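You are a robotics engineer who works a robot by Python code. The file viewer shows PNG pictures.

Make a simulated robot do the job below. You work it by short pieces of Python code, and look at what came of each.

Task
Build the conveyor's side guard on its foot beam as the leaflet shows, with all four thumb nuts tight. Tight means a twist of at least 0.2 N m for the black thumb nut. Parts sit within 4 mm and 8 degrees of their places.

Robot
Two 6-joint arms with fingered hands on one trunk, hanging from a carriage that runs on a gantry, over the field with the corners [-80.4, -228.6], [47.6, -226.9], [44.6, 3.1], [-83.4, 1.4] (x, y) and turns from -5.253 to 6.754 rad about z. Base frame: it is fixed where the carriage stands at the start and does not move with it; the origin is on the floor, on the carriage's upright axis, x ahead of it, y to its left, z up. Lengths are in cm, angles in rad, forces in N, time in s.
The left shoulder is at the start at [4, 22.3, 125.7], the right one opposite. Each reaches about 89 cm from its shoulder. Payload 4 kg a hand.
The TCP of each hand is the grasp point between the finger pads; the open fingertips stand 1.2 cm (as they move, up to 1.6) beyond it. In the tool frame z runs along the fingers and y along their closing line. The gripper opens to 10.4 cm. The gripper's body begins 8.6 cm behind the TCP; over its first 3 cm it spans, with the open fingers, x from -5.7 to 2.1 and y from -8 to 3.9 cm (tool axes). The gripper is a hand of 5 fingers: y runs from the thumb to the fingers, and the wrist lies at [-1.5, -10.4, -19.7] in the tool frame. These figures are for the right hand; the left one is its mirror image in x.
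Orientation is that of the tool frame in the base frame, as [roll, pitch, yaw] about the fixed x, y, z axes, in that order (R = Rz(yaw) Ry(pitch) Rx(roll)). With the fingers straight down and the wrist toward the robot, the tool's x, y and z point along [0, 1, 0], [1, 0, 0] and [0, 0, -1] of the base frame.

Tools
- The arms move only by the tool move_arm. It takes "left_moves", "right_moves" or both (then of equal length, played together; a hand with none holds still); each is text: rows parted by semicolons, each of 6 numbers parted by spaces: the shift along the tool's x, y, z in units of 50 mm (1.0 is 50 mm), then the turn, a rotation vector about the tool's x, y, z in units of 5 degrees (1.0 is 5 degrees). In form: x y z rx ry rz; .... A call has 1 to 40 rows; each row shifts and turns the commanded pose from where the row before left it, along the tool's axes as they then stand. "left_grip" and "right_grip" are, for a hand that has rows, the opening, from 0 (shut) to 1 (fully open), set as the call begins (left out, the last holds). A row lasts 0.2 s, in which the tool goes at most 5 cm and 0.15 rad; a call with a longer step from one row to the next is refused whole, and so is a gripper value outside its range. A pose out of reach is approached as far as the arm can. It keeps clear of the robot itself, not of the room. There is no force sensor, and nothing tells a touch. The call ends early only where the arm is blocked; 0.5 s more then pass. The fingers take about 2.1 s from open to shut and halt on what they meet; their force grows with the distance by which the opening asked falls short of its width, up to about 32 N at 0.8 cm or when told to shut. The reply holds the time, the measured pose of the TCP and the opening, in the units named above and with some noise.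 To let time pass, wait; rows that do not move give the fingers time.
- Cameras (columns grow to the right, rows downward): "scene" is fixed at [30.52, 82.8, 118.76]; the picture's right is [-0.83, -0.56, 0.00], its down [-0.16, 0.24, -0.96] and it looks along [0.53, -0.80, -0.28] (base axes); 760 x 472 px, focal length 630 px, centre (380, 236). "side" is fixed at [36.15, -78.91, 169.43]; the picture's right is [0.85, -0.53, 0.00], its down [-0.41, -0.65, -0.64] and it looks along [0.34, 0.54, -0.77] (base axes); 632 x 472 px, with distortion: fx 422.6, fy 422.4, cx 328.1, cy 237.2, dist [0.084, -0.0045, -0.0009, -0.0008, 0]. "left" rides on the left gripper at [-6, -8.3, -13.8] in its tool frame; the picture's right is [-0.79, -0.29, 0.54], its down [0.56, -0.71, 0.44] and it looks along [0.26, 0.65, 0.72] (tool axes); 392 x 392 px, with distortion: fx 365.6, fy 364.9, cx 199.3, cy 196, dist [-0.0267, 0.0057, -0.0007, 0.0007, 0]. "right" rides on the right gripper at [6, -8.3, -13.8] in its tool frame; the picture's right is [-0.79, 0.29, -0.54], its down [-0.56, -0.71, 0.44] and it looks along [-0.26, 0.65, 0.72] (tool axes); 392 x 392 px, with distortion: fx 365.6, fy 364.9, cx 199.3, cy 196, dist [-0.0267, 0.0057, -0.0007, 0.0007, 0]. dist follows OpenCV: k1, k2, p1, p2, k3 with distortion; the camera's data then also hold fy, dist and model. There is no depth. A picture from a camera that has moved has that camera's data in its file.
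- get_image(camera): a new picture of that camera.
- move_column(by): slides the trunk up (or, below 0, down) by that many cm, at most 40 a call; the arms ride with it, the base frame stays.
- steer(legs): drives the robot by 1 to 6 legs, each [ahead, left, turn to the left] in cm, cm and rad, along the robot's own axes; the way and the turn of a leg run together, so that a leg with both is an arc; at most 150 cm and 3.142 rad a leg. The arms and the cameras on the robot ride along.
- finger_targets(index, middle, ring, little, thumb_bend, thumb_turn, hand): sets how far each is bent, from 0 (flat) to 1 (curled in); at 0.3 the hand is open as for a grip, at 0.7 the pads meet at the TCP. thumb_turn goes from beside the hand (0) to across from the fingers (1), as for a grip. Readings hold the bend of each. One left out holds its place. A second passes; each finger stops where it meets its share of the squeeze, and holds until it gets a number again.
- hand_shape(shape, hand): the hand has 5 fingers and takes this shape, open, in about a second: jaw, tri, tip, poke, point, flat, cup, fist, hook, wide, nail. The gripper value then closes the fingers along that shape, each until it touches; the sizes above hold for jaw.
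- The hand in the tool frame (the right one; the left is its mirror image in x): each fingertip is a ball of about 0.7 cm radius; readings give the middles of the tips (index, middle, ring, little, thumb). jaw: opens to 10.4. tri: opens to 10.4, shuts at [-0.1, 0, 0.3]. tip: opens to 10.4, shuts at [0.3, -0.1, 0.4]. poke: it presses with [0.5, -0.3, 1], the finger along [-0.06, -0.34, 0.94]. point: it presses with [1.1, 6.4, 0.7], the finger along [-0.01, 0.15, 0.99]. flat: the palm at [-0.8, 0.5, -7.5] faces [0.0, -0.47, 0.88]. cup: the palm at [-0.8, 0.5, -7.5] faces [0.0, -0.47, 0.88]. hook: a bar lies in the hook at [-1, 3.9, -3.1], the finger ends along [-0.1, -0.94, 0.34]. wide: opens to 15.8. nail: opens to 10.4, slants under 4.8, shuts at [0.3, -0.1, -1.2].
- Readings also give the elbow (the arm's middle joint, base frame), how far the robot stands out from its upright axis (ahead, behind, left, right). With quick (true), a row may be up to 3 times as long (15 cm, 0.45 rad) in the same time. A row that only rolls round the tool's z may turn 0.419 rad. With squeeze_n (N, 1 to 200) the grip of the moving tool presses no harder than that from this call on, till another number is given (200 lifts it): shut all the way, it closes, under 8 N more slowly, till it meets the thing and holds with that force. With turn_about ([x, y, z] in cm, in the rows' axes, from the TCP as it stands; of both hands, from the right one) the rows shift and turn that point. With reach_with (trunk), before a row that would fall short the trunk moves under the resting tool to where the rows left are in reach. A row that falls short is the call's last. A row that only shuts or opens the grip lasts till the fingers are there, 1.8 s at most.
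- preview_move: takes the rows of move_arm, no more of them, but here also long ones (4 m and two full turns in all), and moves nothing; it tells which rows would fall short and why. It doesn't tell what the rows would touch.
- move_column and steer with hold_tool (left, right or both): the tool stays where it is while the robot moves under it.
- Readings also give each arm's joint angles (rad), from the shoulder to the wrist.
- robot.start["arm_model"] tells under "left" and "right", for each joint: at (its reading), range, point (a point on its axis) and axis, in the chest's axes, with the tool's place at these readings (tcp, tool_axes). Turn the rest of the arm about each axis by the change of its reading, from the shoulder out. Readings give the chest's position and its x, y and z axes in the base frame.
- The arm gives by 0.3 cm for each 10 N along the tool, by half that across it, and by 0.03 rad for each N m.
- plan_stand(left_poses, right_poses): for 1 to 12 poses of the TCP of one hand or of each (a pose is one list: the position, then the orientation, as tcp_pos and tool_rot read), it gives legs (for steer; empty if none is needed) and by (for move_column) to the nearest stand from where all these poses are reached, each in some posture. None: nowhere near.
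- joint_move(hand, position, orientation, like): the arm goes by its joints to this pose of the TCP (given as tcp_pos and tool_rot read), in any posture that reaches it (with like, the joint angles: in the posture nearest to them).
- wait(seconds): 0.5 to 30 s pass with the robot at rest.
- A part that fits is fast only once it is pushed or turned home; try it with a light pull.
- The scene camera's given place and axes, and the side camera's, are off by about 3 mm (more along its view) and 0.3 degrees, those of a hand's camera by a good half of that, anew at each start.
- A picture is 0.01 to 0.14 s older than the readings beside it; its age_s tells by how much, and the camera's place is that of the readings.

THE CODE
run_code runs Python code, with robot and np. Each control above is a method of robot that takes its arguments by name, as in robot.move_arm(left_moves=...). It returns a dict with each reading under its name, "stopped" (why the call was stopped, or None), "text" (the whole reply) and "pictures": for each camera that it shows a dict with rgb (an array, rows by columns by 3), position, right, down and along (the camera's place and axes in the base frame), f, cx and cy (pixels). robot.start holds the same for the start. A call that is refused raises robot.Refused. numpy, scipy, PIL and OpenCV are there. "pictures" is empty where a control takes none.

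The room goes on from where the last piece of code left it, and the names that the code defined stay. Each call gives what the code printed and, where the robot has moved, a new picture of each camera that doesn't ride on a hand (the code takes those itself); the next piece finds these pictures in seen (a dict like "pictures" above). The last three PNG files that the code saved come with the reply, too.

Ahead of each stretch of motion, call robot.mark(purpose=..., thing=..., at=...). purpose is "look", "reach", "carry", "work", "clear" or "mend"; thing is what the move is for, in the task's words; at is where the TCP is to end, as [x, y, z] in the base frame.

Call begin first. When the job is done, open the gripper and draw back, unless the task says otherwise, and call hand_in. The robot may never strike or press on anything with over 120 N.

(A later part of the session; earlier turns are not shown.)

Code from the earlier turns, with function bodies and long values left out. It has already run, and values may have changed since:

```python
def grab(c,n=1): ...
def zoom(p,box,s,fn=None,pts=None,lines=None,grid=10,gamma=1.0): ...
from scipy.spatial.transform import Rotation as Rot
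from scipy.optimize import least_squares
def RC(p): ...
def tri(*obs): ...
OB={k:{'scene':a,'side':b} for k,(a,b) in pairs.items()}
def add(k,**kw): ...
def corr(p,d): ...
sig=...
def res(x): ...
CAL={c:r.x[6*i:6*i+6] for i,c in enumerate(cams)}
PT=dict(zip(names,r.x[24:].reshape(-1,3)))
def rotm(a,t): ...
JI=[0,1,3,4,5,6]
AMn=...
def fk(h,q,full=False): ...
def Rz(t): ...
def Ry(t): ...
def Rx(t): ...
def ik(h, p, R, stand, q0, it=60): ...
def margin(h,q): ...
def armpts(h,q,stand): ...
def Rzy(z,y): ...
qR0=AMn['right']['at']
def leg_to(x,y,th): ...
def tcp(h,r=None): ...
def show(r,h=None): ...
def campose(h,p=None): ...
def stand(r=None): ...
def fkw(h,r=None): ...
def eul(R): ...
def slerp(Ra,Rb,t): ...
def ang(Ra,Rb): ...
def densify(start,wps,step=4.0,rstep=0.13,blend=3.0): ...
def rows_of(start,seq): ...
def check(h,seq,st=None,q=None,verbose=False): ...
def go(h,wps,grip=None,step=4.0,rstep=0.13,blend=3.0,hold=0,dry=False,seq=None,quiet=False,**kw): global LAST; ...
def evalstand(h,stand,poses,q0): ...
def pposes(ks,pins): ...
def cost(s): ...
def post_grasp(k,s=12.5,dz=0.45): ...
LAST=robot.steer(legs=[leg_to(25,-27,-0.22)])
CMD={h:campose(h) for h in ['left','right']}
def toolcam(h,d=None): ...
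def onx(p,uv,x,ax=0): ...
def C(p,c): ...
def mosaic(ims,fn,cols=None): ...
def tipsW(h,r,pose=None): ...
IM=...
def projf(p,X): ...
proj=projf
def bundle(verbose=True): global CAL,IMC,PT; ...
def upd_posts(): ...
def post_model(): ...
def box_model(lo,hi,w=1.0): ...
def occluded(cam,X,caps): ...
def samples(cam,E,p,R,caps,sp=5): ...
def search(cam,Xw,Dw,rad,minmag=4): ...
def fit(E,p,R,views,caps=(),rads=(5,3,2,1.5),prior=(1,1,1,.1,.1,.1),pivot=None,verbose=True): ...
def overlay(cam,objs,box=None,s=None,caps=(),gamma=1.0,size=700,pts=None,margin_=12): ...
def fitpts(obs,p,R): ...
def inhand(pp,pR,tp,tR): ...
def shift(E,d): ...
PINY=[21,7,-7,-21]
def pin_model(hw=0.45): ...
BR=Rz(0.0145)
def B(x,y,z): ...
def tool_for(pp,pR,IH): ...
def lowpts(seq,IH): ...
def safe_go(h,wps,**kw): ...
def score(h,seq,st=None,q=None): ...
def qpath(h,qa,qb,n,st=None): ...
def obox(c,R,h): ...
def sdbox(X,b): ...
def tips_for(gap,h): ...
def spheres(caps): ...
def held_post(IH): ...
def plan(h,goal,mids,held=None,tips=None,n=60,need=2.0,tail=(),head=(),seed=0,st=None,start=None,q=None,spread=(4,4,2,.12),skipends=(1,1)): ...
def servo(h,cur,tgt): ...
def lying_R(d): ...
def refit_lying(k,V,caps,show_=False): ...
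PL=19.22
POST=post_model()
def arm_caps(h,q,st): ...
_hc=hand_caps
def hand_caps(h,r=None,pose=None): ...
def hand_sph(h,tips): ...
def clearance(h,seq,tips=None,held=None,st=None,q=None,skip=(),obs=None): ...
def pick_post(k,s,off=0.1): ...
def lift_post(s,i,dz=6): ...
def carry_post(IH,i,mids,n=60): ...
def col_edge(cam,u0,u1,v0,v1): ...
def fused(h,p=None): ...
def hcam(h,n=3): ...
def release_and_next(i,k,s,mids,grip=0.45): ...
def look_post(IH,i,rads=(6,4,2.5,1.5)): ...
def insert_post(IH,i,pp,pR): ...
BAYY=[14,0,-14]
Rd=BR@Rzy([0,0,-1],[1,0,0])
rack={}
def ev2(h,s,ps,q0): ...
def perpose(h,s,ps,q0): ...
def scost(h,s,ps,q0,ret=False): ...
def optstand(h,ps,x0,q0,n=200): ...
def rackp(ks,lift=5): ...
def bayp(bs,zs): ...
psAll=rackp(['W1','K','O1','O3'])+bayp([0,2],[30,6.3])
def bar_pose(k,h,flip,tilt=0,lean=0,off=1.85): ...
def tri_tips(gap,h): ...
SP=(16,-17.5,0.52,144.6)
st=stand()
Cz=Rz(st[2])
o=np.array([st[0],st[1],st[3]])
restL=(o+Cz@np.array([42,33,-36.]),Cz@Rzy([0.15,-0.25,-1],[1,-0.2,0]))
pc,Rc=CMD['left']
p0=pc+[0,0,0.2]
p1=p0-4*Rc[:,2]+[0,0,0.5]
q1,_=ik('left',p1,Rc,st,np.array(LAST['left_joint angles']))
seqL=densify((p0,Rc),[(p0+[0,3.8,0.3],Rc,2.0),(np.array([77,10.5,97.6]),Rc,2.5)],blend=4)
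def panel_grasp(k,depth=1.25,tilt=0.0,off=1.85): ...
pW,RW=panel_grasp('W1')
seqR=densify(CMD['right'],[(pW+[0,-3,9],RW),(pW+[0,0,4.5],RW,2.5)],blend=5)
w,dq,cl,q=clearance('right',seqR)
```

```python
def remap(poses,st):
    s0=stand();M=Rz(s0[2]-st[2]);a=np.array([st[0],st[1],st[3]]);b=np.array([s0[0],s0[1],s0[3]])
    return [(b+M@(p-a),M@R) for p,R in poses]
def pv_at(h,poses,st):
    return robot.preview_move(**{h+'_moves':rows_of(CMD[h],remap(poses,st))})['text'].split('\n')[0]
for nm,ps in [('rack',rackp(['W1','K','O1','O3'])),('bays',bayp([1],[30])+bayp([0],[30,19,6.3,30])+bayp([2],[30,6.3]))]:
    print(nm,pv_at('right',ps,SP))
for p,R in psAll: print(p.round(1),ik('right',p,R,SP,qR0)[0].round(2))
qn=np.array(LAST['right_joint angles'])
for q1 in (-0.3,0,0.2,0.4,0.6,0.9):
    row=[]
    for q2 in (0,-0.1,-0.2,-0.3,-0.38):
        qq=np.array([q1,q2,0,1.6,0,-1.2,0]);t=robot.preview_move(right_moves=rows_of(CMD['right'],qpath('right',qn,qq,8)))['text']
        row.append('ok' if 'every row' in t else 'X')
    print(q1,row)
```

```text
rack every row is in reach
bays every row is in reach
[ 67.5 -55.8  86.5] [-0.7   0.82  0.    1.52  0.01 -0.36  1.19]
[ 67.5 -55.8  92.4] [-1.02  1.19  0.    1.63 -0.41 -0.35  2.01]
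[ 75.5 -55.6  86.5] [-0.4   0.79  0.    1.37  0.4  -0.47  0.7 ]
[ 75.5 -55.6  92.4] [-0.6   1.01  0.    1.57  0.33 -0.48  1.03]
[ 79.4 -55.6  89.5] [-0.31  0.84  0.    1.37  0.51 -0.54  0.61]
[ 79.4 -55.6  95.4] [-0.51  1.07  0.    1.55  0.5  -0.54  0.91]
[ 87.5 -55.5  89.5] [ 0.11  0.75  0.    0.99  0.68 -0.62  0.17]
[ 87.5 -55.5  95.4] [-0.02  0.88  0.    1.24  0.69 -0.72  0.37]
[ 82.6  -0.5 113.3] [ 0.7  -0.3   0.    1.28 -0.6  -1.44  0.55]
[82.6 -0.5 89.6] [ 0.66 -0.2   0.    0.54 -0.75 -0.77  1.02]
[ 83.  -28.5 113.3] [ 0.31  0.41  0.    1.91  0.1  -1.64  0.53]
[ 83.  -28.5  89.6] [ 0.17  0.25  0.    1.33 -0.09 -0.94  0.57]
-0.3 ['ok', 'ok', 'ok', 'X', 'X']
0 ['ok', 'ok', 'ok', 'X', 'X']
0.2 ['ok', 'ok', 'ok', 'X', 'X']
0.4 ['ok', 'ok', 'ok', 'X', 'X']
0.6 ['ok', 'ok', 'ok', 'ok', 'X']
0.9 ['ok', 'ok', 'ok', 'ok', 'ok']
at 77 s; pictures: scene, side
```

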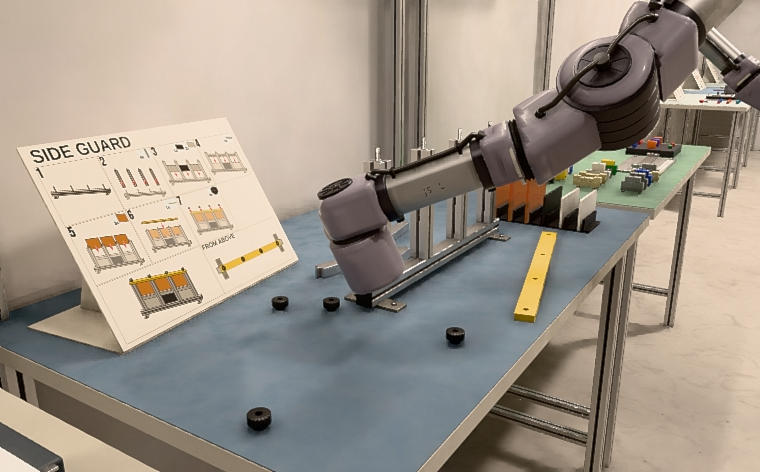

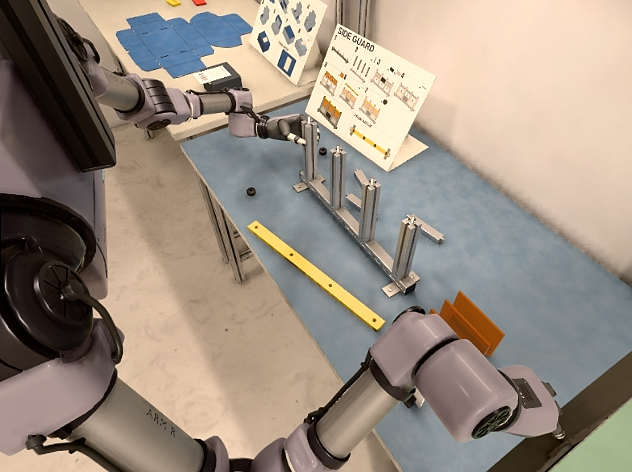

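```python
def margin(h,q):
    m=AMn[h];q2min=np.interp(q[0],[0.42,0.85],[-0.22,-0.4])
    return min(np.min(np.minimum(q-m['rg'][:,0],m['rg'][:,1]-q)[JI]),(q[1]-q2min)*1.5+0.05)
def scost(h,s,ps,q0,ret=False):
    w=[];q=q0
    for p,R in ps:
        q,e=ik(h,p,R,s,q0,40);w.append(min(margin(h,q)+0.1,0.7*(abs(q[5])-0.15),q[3]-0.35,1.3-q[1])-e/20)
    pen=max(0,s[1]-1.5)+max(0,s[0]-43)+max(0,s[3]-160)
    return w if ret else -min(w)+pen
psa=rackp(['W1','K'],4)+bayp([1,2],[27,6.3])
for x0 in [(14,-14,0.3,138),(18,-20,0.35,138)]:
    Sa=optstand('right',psa,x0,qR0,200)
    for p,R in psa: print(p.round(1),ik('right',p,R,Sa,qR0)[0].round(2))
```

```text
[  9.2  -10.14   0.28 139.26] 0.38 [0.39 0.39 0.43 0.5  0.39 0.38 0.62 0.53]
[ 67.5 -55.8  86.5] [-0.1   0.78  0.    1.39  0.68 -0.7   0.2 ]
[ 67.5 -55.8  91.4] [-0.19  0.91  0.    1.54  0.7  -0.74  0.35]
[ 75.5 -55.6  86.5] [ 0.31  0.65  0.    0.99  0.69 -0.76 -0.11]
[ 75.5 -55.6  91.4] [ 0.24  0.73  0.    1.19  0.69 -0.87  0.02]
[ 82.8 -14.5 110.3] [ 0.8  -0.11  0.    1.25 -0.27 -1.43  0.27]
[ 82.8 -14.5  89.6] [ 0.7  -0.09  0.    0.73 -0.33 -0.83  0.45]
[ 83.  -28.5 110.3] [ 0.71  0.2   0.    1.41  0.04 -1.49  0.19]
[ 83.  -28.5  89.6] [ 0.59  0.15  0.    0.94 -0.01 -0.9   0.23]
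[ 10.04 -18.01   0.39 140.35] 0.364 [0.36 0.36 0.41 0.48 0.36 0.36 0.58 0.55]
[ 67.5 -55.8  86.5] [-0.31  0.77  0.    1.56  0.41 -0.67  0.59]
[ 67.5 -55.8  91.4] [-0.43  0.94  0.    1.71  0.43 -0.7   0.77]
[ 75.5 -55.6  86.5] [ 0.04  0.67  0.    1.27  0.52 -0.74  0.27]
[ 75.5 -55.6  91.4] [-0.03  0.77  0.    1.44  0.55 -0.83  0.38]
[ 82.8 -14.5 110.3] [ 0.76 -0.14  0.    1.26 -0.36 -1.43  0.38]
[ 82.8 -14.5  89.6] [ 0.68 -0.1   0.    0.71 -0.45 -0.83  0.62]
[ 83.  -28.5 110.3] [ 0.63  0.17  0.    1.51 -0.05 -1.53  0.3 ]
[ 83.  -28.5  89.6] [ 0.5   0.13  0.    1.04 -0.12 -0.93  0.39]
at 77 s; pictures: none, as the robot has not moved
```

```python
Sa=(10.5,-13.5,0.31,138.1)
print(np.round(scost('right',Sa,psa,qR0,True),2),pv_at('right',psa,Sa))
robot.mark(purpose='clear',thing='post',at=[77,10.5,97.6])
go('left',[(p0,Rc)],grip=0.45,hold=3)
safe_go('left',None,seq=seqL)
robot.mark(purpose='reach',thing='white panel',at=pW.tolist())
LAST=robot.steer(legs=[leg_to(*Sa[:3])]);show(LAST)
CMD={h:fused(h) for h in ['left','right']}
cr,poseR=hcam('right',4)
zoom(cr,(0,0,392,392),2.5,'a.png',grid=20)
```

```text
[0.39 0.32 0.45 0.52 0.35 0.38 0.54 0.59] every row is in reach
check left rows 4 margin 0.31 err 0.00 maxdq 0.03 elbow z 114 qend [ 0.22  0.75  0.    0.75  2.55 -1.23 -0.5 ]
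left t 78.3 at [82.59  4.83 97.01] err [-0.07  0.05 -0.03] rot err [ 0.    -0.    -0.011] gap 4.41 bend [0.52, 0.52, 0.53, 0.53, 0.57, 1.0] chest z 138.04
check left rows 5 margin 0.13 err 0.00 maxdq 0.11 elbow z 115 qend [ 0.06  0.86  0.    0.76  2.73 -1.32 -0.55]
left t 79.8 at [76.91 10.46 97.73] err [-0.09 -0.04  0.13] rot err [ 0.001 -0.001 -0.007] gap 4.66 bend [0.52, 0.52, 0.52, 0.52, 0.52, 1.0] chest z 138.04
t 82.0 stopped None base [10.54, -13.45, 0.328] [10.4, -13.26, 138.15]
  left [35.06, 46.55, 97.82] [1.801, 1.48, 0.85] gap 4.66 bend [0.52, 0.52, 0.52, 0.52, 0.52, 1.0] q [0.059, 0.864, 0.0, 0.764, 2.726, -1.328, -0.546]
  right [70.17, -30.77, 107.66] [3.141, 0.001, 1.896] gap 10.36 bend [0.3, 0.3, 0.3, 0.3, 0.3, 0.98] q [0.26, 0.408, 0.0, 2.08, 0.379, -1.656, 0.195]
at 82 s; pictures: scene, side, a.png
```

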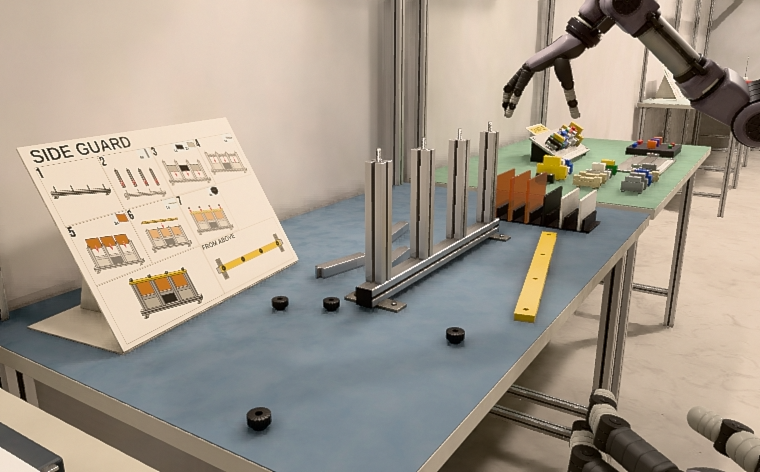

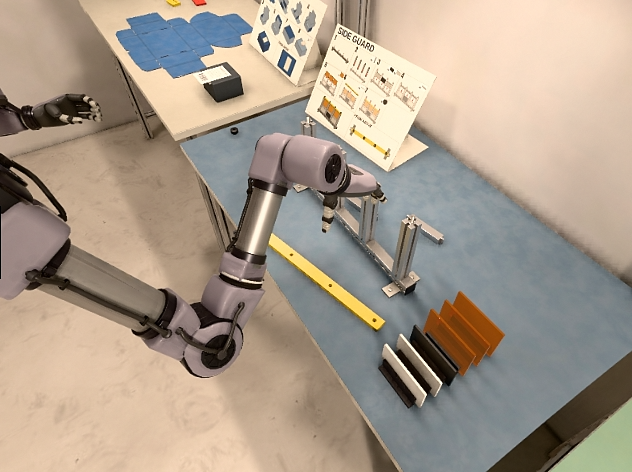

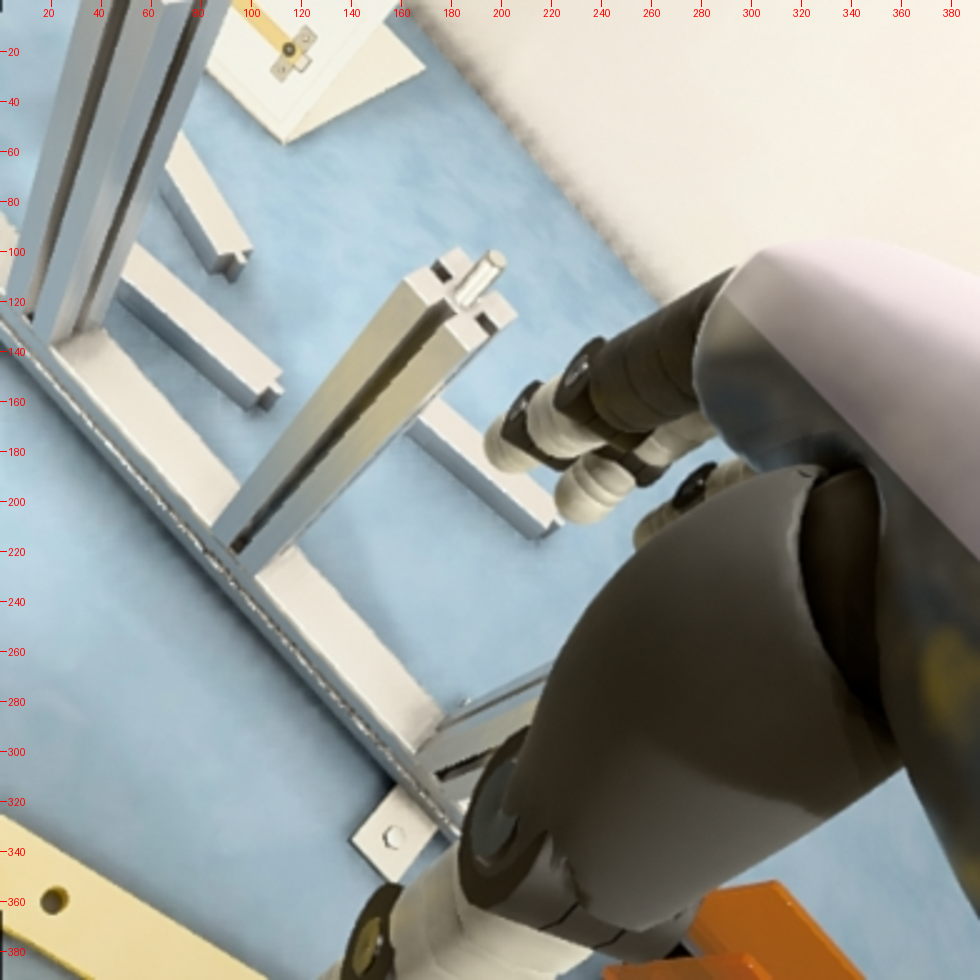

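```python
tcr=toolcam('right',CAL['right'])
ks=['hole3','bolt2','foot2b','leafBR','b1mn','b1mf','b2mn','b2mf','b3mn']
pp_=proj(cr,[PT[k] for k in ks]);print(dict(zip(ks,pp_.round(1).tolist())))
ft=proj(tcr,LAST['right_fingertips']);print(ft)
mosaic([zoom(cr,(5,345,45,375),10,pts=pp_,grid=5),zoom(cr,(130,315,175,360),10,pts=pp_,grid=5),zoom(cr,(95,35,130,65),10,pts=pp_,grid=5),zoom(cr,(70,85,120,170),8,pts=pp_,grid=5),zoom(cr,(185,160,255,220),8,pts=np.vstack([ft,pp_]),grid=5),zoom(cr,(155,92,212,145),9,grid=5,pts=proj(cr,[B(x,PINY[2]+y,PL) for x in(-1.5,1.5) for y in (-1.5,1.5)]))],'a.png',3)
```

```text
{'hole3': [21.1, 358.4], 'bolt2': [156.6, 333.1], 'foot2b': [139.5, 334.0], 'leafBR': [113.5, 56.0], 'b1mn': [87.0, 100.7], 'b1mf': [101.4, 98.8], 'b2mn': [102.6, 157.0], 'b2mf': [112.6, 147.2], 'b3mn': [217.2, 210.5]}
[[205.478 176.047]
 [234.187 195.494]
 [264.179 215.184]
 [317.499 231.438]
 [138.329 407.583]]
at 82 s; pictures: a.png
```

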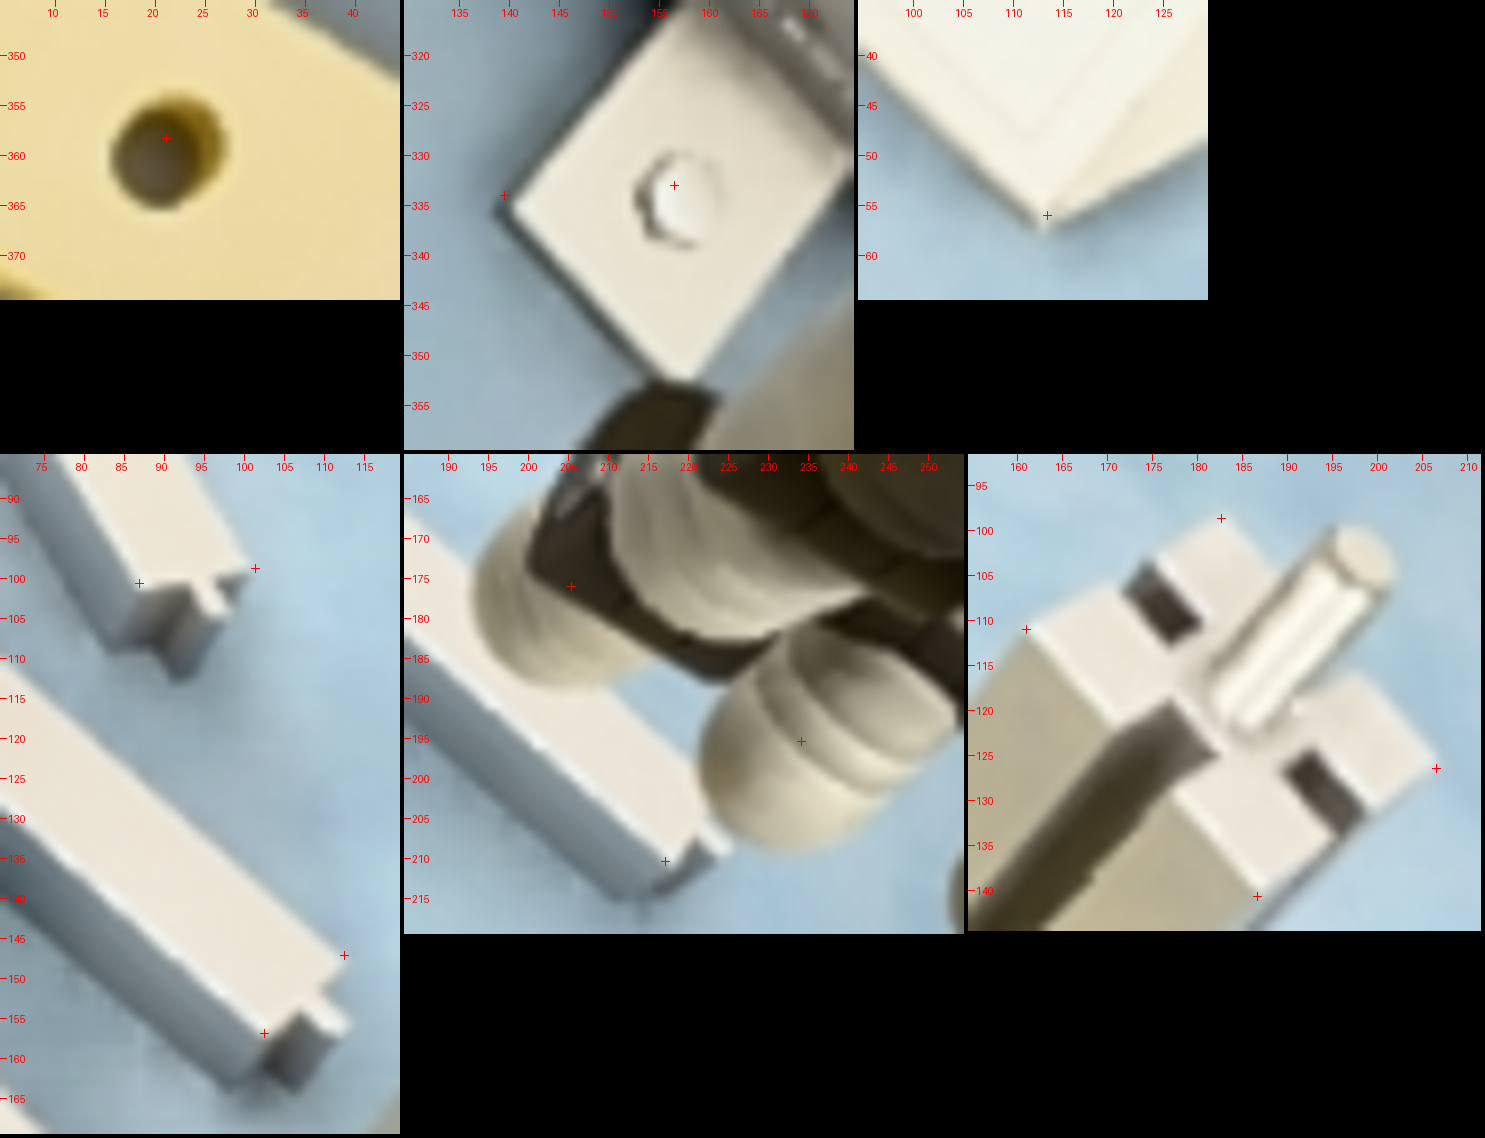

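```python
RO=[]  # (raw cam, world point, uv, sigma)
for k in OB:
    for c in('right','R1'):
        if c in OB[k]: RO.append((IM[c][1],PT[k],OB[k][c],.7))
raw=cr['raw']
for k,uv in [('hole3',(21.3,359.6)),('bolt2',(157.6,334.3)),('foot2b',(140,335.2)),('leafBR',(113.2,57.2)),('b1mn',(86.3,102)),('b1mf',(101,99.3)),('b2mn',(102.6,157.7)),('b2mf',(112.6,147.6)),('b3mn',(217.8,211))]: RO.append((raw,PT[k],uv,.7))
for (x,y),uv in [((-1.5,1.5),(161,110.7)),((1.5,1.5),(182.6,98)),((1.5,-1.5),(206.7,126)),((-1.5,-1.5),(187,140.5))]: RO.append((raw,B(x,PINY[2]+y,PL),uv,1.5))
TO=[(np.array(LAST['right_fingertips'][0]),(204.5,177.3)),(np.array(LAST['right_fingertips'][1]),(233,197.5))]
def rr(d): return np.concatenate([(proj(corr(c,d),X)[0]-uv)/s for c,X,uv,s in RO]+[(proj(toolcam('right',d),X)[0]-uv)/1.5 for X,uv in TO]+[d/np.array(sig['right'])/1.3])
r=least_squares(rr,CAL['right']);print(CAL['right'],r.x,np.abs(r.fun).max());CAL['right']=r.x
cr=corr(cr['raw'],CAL['right'])
Sx=C(grab('scene',6),'scene');Dx=C(grab('side',6),'side')
capsR=hand_caps('right');pcaps=lambda i:[(B(0,PINY[j],1.5),B(0,PINY[j],PL-1),1.9) for j in range(4) if j!=i]
PP=[]
for i in range(4):
    p,R=fit(POST,B(0,PINY[i],0),BR,[Sx,Dx,cr],capsR+pcaps(i),rads=(2.5,1.5),prior=(.05,.05,.05,.02,.02,.05),verbose=False);PP.append((p,R))
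    print(i,'foot',BR.T@(p-B(0,PINY[i],0)),'top',BR.T@(p+R[:,2]*PL-B(0,PINY[i],PL)),np.degrees(Rot.from_matrix(BR.T@R).as_rotvec()))
def panel_model(H,t=0.25,W=6.17): return box_model([-t,-W,-H],[t,W,0])
PANL,PANO=panel_model(7.2),panel_model(10.2)
def top_only(H,t=0.25,W=6.17,hh=3.5): return [e for e in box_model([-t,-W,-hh],[t,W,0]) if max(e[0][2],e[1][2])>-1]
RK={}
for k in rack:
    c,yaw,L=rack[k]
    p,R=fit(top_only(7),c,Rz(yaw),[Sx,Dx],[],rads=(1.5,1.2),prior=(.2,.2,.1,.005,.02,.02),verbose=False);RK[k]=(p,R);print(k,p,eul(R))
mosaic([overlay(v,[(top_only(7),*RK[k]) for k in RK],size=900) for v in (Sx,Dx)],'a.png')
```

```text
[-0.011 -0.025  0.063  0.002  0.003  0.008] [0.023 0.007 0.202 0.    0.005 0.006] 1.5530495477261792
0 foot [-0.02  -0.037 -0.008] top [-0.053 -0.056 -0.008] [ 0.056 -0.1    0.246]
1 foot [ 0.018 -0.079  0.001] top [-0.002 -0.051  0.   ] [-0.084 -0.062  0.004]
2 foot [ 0.041 -0.001  0.013] top [0.001 0.028 0.013] [-0.089 -0.12   1.78 ]
3 foot [ 0.002 -0.055 -0.028] top [ 0.016 -0.054 -0.028] [-0.002  0.042 -0.06 ]
W1 [ 67.434 -57.601  87.382] [ 0.    -0.003  0.014]
W2 [ 71.453 -57.548  87.356] [-0.    -0.009  0.012]
K [ 75.453 -57.534  87.4  ] [0.001 0.002 0.018]
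O1 [ 79.442 -57.417  90.371] [0.    0.006 0.016]
O2 [ 83.441 -57.356  90.392] [0.    0.007 0.01 ]
O3 [ 87.486 -57.312  90.371] [ 0.    -0.004  0.011]
at 82 s; pictures: a.png
```

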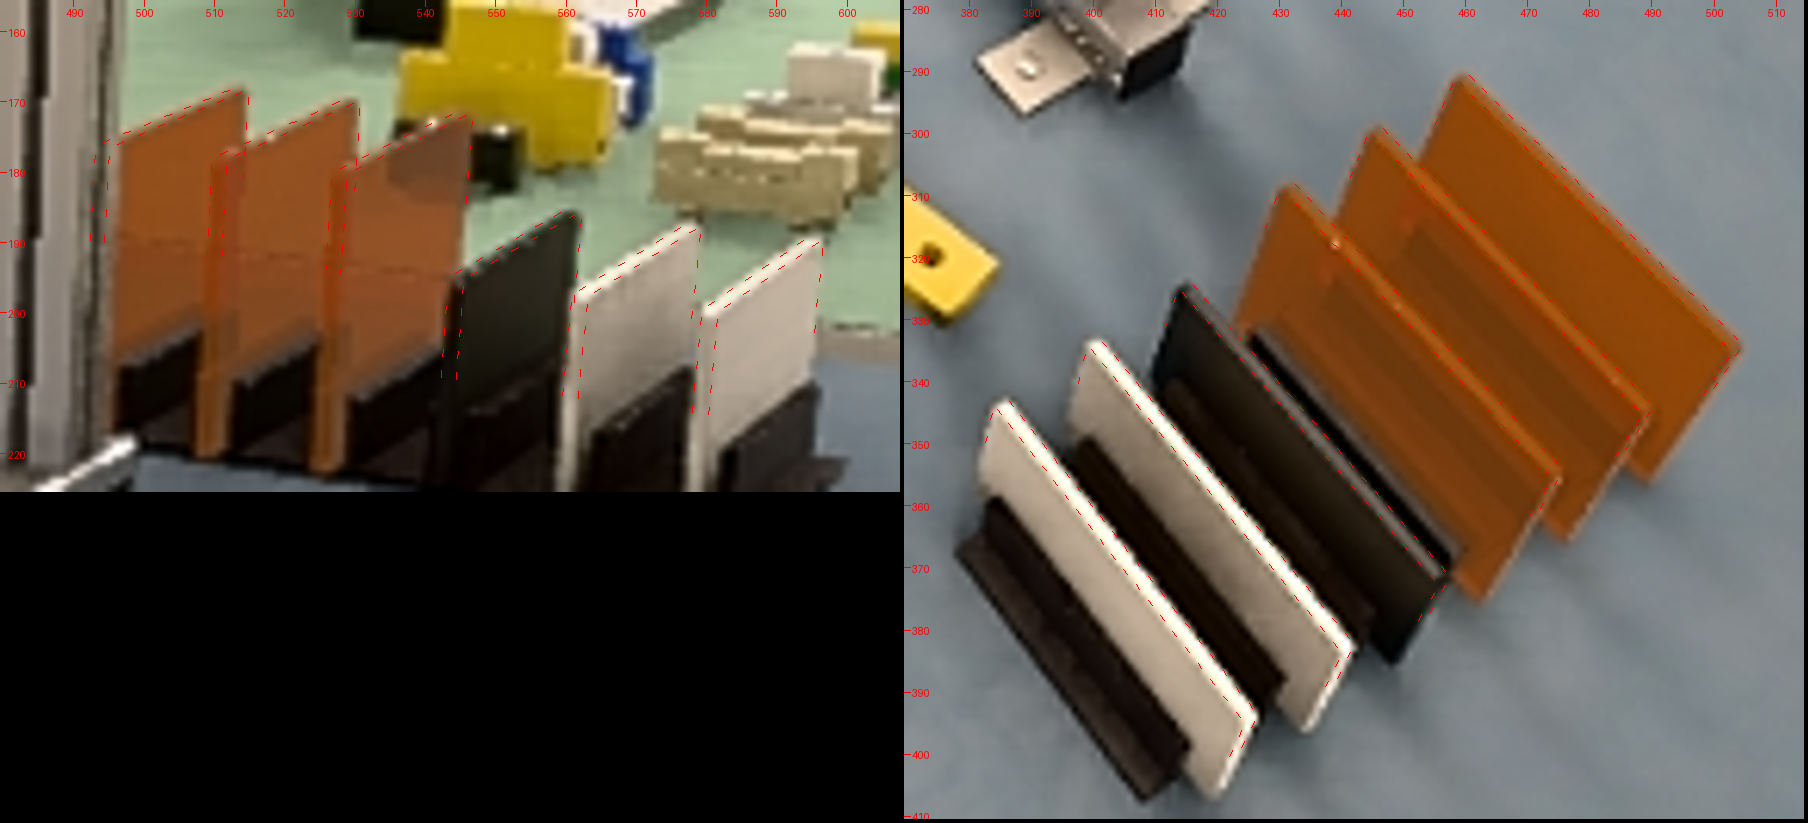

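```python
for k in rack: rack[k]=(np.r_[RK[k][0][:2],87.37 if k[0]!='O' else 90.37],0.0125,12.3)
pW,RW=panel_grasp('W1')
robot.mark(purpose='reach',thing='white panel',at=pW.tolist())
LAST=robot.hand_shape(shape='tri',hand='right');print(LAST['right_fingertips'],LAST['right_bend'])
seq=densify(CMD['right'],[(pW+[1,9,12],slerp(CMD['right'][1],RW,0.8)),(pW+[0,0,6],RW),(pW+[0,0,3.2],RW,1.5)],blend=5)
w,dq,cl,q=clearance('right',seq,tips=tips_for(1.6,'right'));print(w,dq,sorted(cl)[:3],q)
safe_go('right',None,seq=seq,grip=0.155,hold=1)
print(LAST['right_fingertips'])
cr,poseR=hcam('right',3);Sx=C(grab('scene',3),'scene');Dx=C(grab('side',3),'side')
mosaic([overlay(cr,[(top_only(7),*RK[k]) for k in RK],box=(0,0,392,392),size=900,caps=hand_caps('right',pose=poseR)),zoom(Sx,(520,100,660,240),6.4,grid=20)],'a.png')
```

```text
[[1.08, 5.84, 0.3], [-1.01, 5.98, 0.32], [-2.6, -0.75, -5.03], [-4.2, -1.08, -5.46], [0.01, -5.86, 0.19]] [0.3, 0.3, 0.92, 0.92, 0.3, 0.98]
0.3762376747668559 0.1410743056008652 [(-2.03, 'rack', 9), (-0.7, 'rack', 8), (0.93, 'rack', 7)] [-0.351  0.952  0.     1.644  0.574 -0.684  0.589]
check right rows 10 margin 0.43 err 0.00 maxdq 0.14 elbow z 109 qend [-0.35  0.95  0.    1.64  0.57 -0.68  0.59]
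right t 85.6 at [ 67.42 -55.62  89.65] err [-0.02  0.13 -0.02] rot err [0.005 0.    0.001] gap 1.22 bend [0.64, 0.65, 0.95, 0.97, 0.65, 1.0] chest z 138.15
[[0.64, 1.46, 0.41], [-1.01, 1.42, 0.38], [-2.54, -0.73, -5.47], [-4.26, -0.91, -6.29], [0.0, -1.39, 0.36]]
at 86 s; pictures: scene, side, a.png
```

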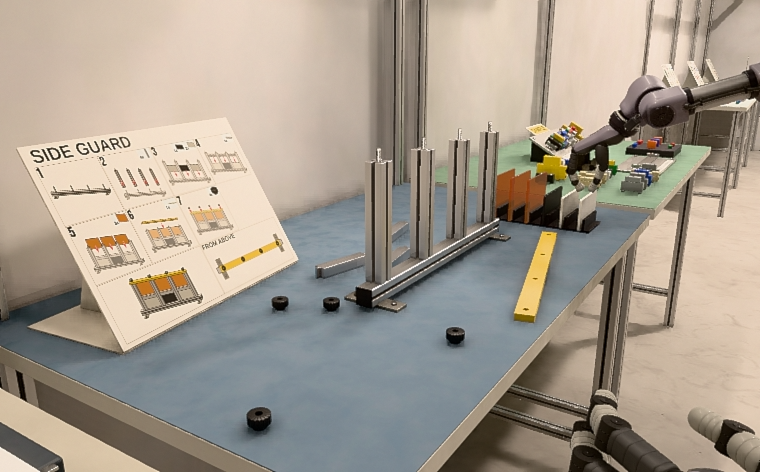

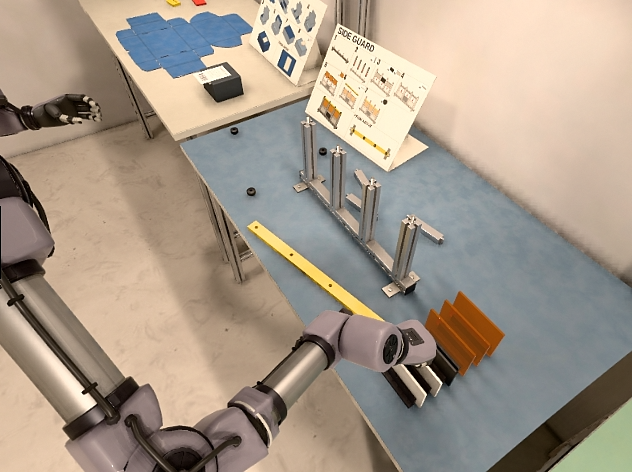

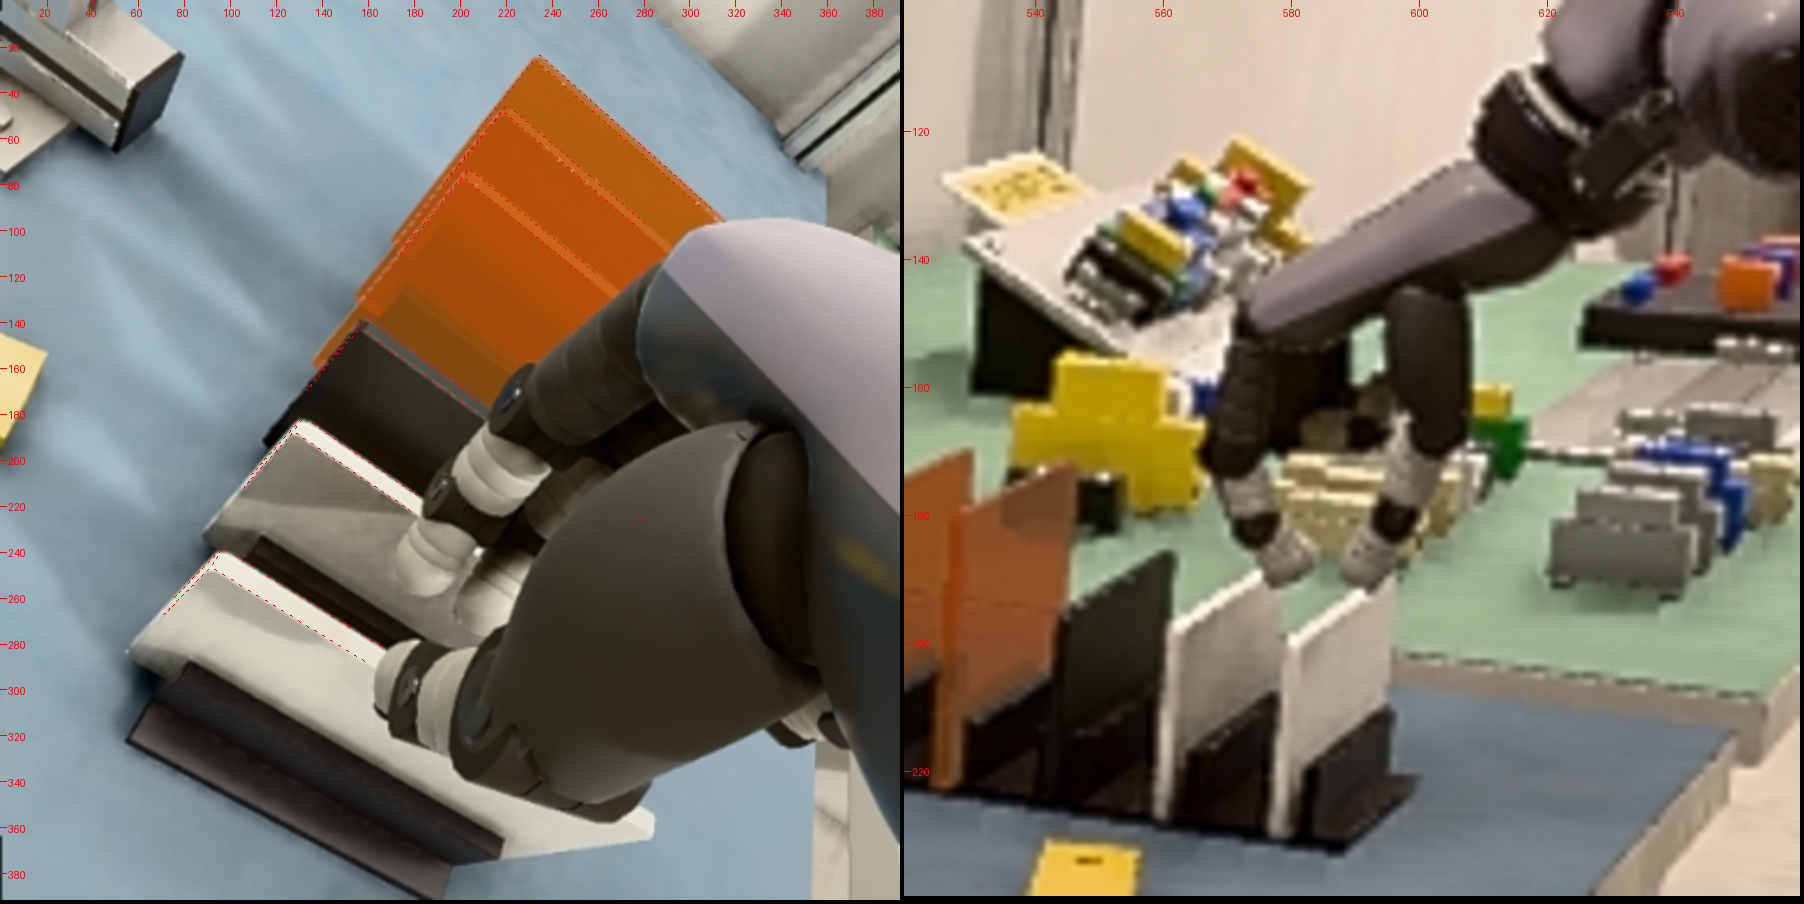

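```python
def hand_caps(h,r=None,pose=None):
    r=r or LAST;r=dict(r)
    caps=_hc(h,r,pose)[:-4]
    if r[h+'_shape'] in('tri','tip','nail'):
        p,R=pose or campose(h);m=np.array([-1,1,1.]) if h=='left' else np.ones(3)
        cur=[(p+R@(np.array(a)*m),p+R@(np.array(b)*m),1.1) for a,b in [((-3,2.4,-7.8),(-2.8,1.5,-3.7)),((-2.8,1.5,-3.7),(-2.6,-.8,-4.2)),((-5,1.8,-8),(-4.6,1,-4.6)),((-4.6,1,-4.6),(-4.3,-1,-5))]]
        caps=caps[:6]+cur+caps[12:]
    return caps+arm_caps(h,np.array(r[h+'_joint angles']),stand(r))
def hand_sph(h,tips):
    r=dict(LAST);r[h+'_fingertips']=tips
    caps=hand_caps(h,r,(np.zeros(3),np.eye(3)))[:-5];m=np.array([-1,1,1.]) if h=='left' else np.ones(3)
    caps.append((np.array([6,-8.3,-13.8])*m+[0,-.8,-.9],np.array([6.3,-10,-15.7])*m,2.2))
    return spheres(caps)
caps=hand_caps('right',pose=poseR)
p,R=fit(top_only(7),*RK['W1'],[cr],caps,rads=(3,2,1.5),prior=(.2,.2,.03,.005,.02,.02));print(p,eul(R))
rack['W1']=(np.r_[p[:2],87.37],0.0125,12.3);pW,RW=panel_grasp('W1')
err=poseR[0]-CMD['right'][0];print(err)
go('right',[(pW-[err[0],0,0],RW)],step=1.1)
go('right',None,grip=0.0,hold=3)
print(LAST['right_fingertips'])
robot.mark(purpose='carry',thing='white panel',at=B(0,BAYY[2]+1.85,6.3).tolist())
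go('right',[(CMD['right'][0]+[0,0,3],RW,1.0),(CMD['right'][0]+[0,0,5],RW,2.0)])
print(LAST['right_fingertips'])
RPanT=Rd.T@BR
def look_panel(IH,E,rads=(8,5,3,2,1.5),fixed=True,extra=[],size=800):
    cr,(tp,tR)=hcam('right',3);caps=hand_caps('right',pose=(tp,tR))+extra
    V=[cr]+([C(grab('scene',4),'scene'),C(grab('side',4),'side')] if fixed else [])
    pp,pR=fit(E,tp+tR@IH[0],tR@IH[1],V,caps,rads=rads,prior=(.3,.3,.3,.06,.1,.06),pivot=(0,1.85,-1.2))
    IH2=inhand(pp,pR,tp,tR);print('in hand',IH2[0],np.degrees(Rot.from_matrix(IH2[1]@RPanT.T).as_rotvec()))
    mosaic([overlay(v,[(E,pp,pR)],caps=caps,size=size if j==0 else 500) for j,v in enumerate(V)],'a.png')
    return IH2,(pp,pR),(tp,tR),V,caps
IH=(np.array([-1.85,0,-0.9]),RPanT)
IH,(pp,pR),(tp,tR),V,caps=look_panel(IH,PANL)
```

```text
fit n [41] rms px [0.26] dx [ 0.002  0.02   0.002 -0.    -0.004  0.005] sd [0.025 0.012 0.03  0.004 0.018 0.005]
[ 67.436 -57.58   87.385] [-0.    -0.007  0.019]
[0.076 0.114 0.03 ]
check right rows 3 margin 0.83 err 0.00 maxdq 0.04 elbow z 115 qend [-0.28  0.84  0.    1.55  0.56 -0.67  0.47]
right t 86.6 at [ 67.41 -55.67  86.49] err [0.05 0.06 0.02] rot err [ 0.005 -0.002  0.001] gap 1.35 bend [0.64, 0.66, 0.95, 0.96, 0.65, 1.0] chest z 138.16
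check right rows 3 margin 0.87 err 0.00 maxdq 0.00 elbow z 115 qend [-0.28  0.84  0.    1.55  0.56 -0.67  0.47]
right t 88.3 at [ 67.5  -55.76  86.41] err [ 0.15 -0.03 -0.06] rot err [ 0.003 -0.001  0.004] gap 0.0 bend [0.7, 0.7, 1.0, 1.0, 0.7, 1.0] chest z 138.15
[[0.6, 0.61, 0.29], [-0.95, 0.72, 0.34], [-2.65, -0.66, -6.24], [-4.19, -0.9, -6.86], [-0.13, -0.68, 0.25]]
check right rows 4 margin 0.75 err 0.00 maxdq 0.08 elbow z 116 qend [-0.41  1.03  0.    1.69  0.58 -0.67  0.68]
right t 89.6 at [ 67.41 -55.59  91.4 ] err [ 0.05  0.14 -0.07] rot err [ 0.003 -0.001  0.001] gap 0.0 bend [0.7, 0.7, 1.0, 1.0, 0.7, 1.0] chest z 138.14
[[0.6, 0.61, 0.29], [-0.95, 0.72, 0.34], [-2.65, -0.36, -6.62], [-4.31, -0.74, -6.98], [-0.13, -0.68, 0.25]]
fit n [108, 21, 21] rms px [0.61, 0.31, 0.33] dx [ 0.024  0.013  0.456 -0.011  0.044 -0.007] sd [0.022 0.01  0.036 0.002 0.002 0.001]
in hand [-1.824  0.065 -1.374] [ 2.52  -0.58   0.386]
at 90 s; pictures: scene, side, a.png
```

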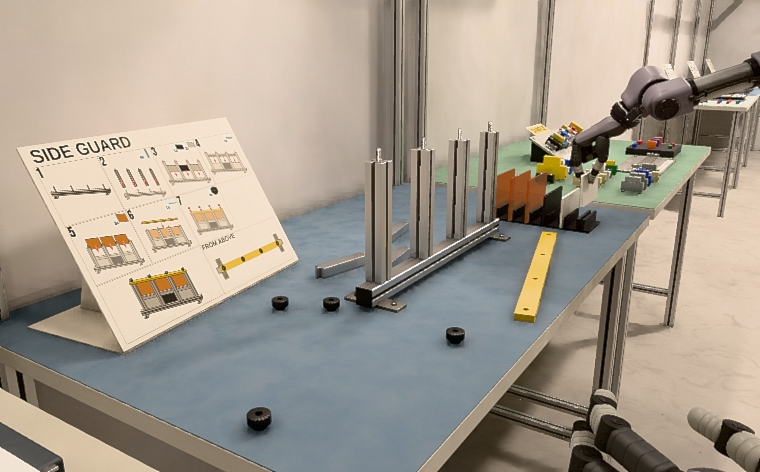

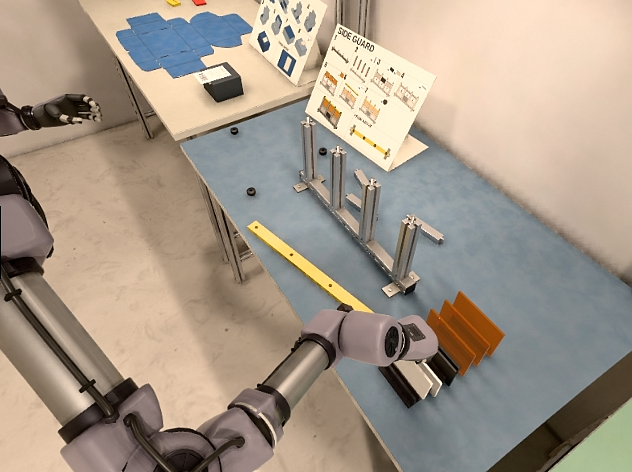

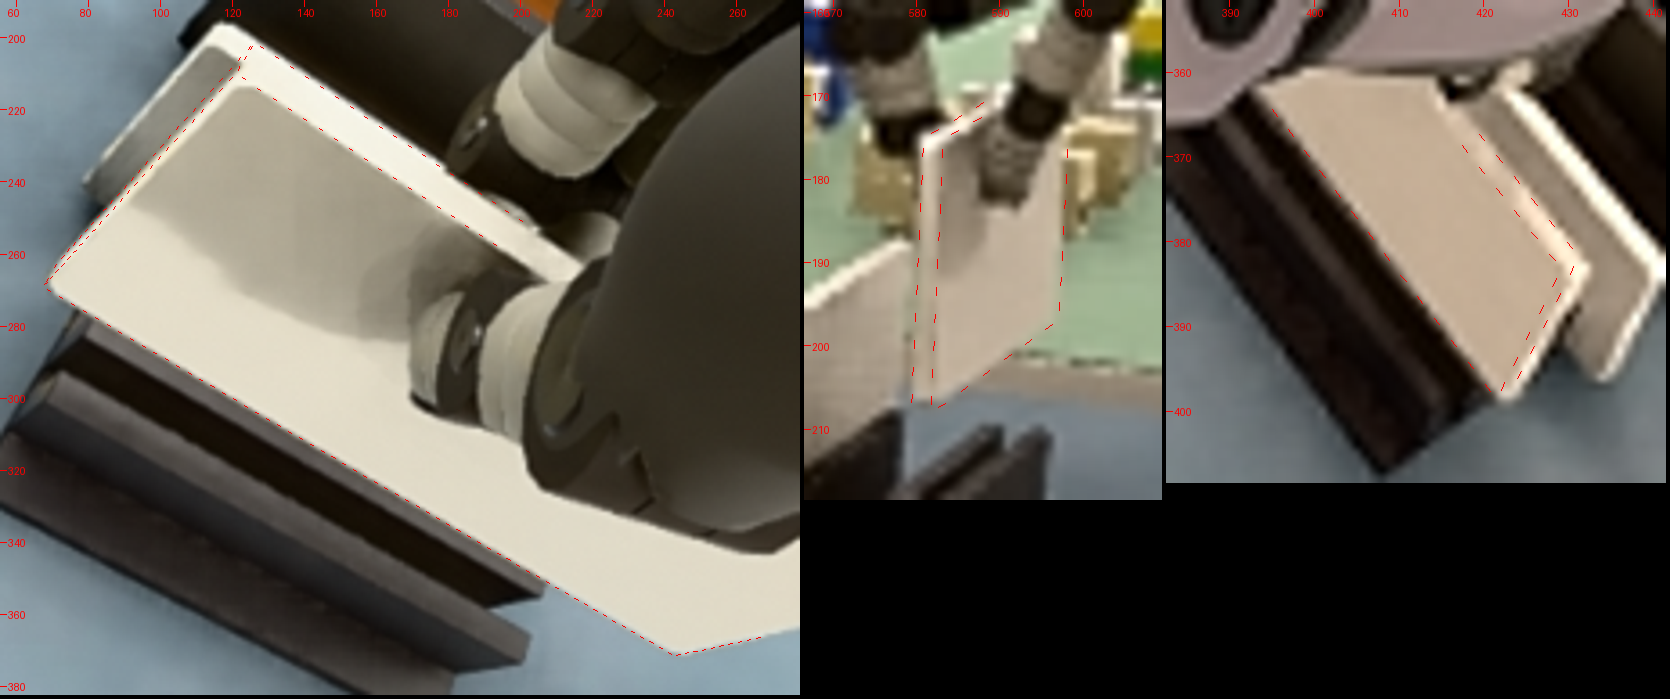

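```python
def fitdims(mk,d0,ds,p,R,views,caps,rads=(3,2,1.5),prior=(.3,.3,.3,.06,.1,.06),pivot=(0,0,0)):
    d=np.array(d0,float);x=np.zeros(6);pv=np.array(pivot,float);p0,R0_=p,R
    def pose(x):
        R=Rot.from_rotvec(x[3:6]).as_matrix()@R0_;return p0+R0_@pv+x[:3]-R@pv,R
    z=np.r_[x,d]
    for rad in rads:
        p,R=pose(z);E=mk(*z[6:]);M=[]
        for cam in views:
            for j,e in enumerate(E):
                Xs,Ds,W=samples(cam,[e],p,R,caps)
                if len(Xs)==0: continue
                sc=1.0 if np.linalg.norm(p-cam['position'])<45 else 0.6
                t,n,ok,g=search(cam,Xs@R.T+p,Ds@R.T,max(1.2,rad*sc))
                s=(Xs-e[0])@(e[1]-e[0])/np.sum((e[1]-e[0])**2)
                if ok.any(): M.append((cam,j,s[ok],t[ok],n[ok],W[ok]*np.clip(g[ok]/15,0.3,1)))
        def res(z):
            p,R=pose(z);E=mk(*z[6:])
            return np.concatenate([((proj(c,(E[j][0]+s[:,None]*(E[j][1]-E[j][0]))@R.T+p)-t)*n).sum(1)*w/.5 for c,j,s,t,n,w in M]+[z[:6]/np.array(prior),(z[6:]-d)/np.array(ds)])
        r=least_squares(res,z,loss='soft_l1');z=r.x
    print('dims',z[6:],'sd',np.sqrt(np.diag(np.linalg.inv(r.jac.T@r.jac))),'rms',np.sqrt(np.mean(r.fun**2))*.5)
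    return pose(z),z[6:]
p0_,R0p=tp+tR@np.array([-1.85,0,-0.9]),tR@RPanT
p0_,R0p=fitpts([(V[0],(-.25,6.1,0),(121.6,213.7)),(V[0],(-.25,6.1,-7.1),(69.7,269.5)),(V[0],(-.25,-6.1,-7.1),(243,371.4)),(V[1],(-.25,6.1,0),(582.7,176.8)),(V[2],(0,-6.1,0),(431.5,383))],p0_,R0p)
(pp,pR),dm=fitdims(lambda H,t,W:panel_model(H,t,W),(7.1,.25,6.1),(.2,.05,.2),p0_,R0p,V,caps)
IH=inhand(pp,pR,tp,tR);print(IH[0],np.degrees(Rot.from_matrix(IH[1]@RPanT.T).as_rotvec()))
mosaic([overlay(v,[(panel_model(*dm),pp,pR)],caps=caps,size=1000 if j==0 else 450) for j,v in enumerate(V)],'a.png')
```

```text
pts res [ 0.1 -0.3  0.7  0.8 -0.5 -0.4  0.3 -0.4 -1.4 -0.2]
dims [6.928 0.281 6.22 ] sd [0.042 0.02  0.066 0.003 0.009 0.002 0.11  0.006 0.016] rms 0.27814852365789144
[-1.995  0.206 -1.147] [ 3.729  0.534 -0.153]
at 90 s; pictures: a.png
```

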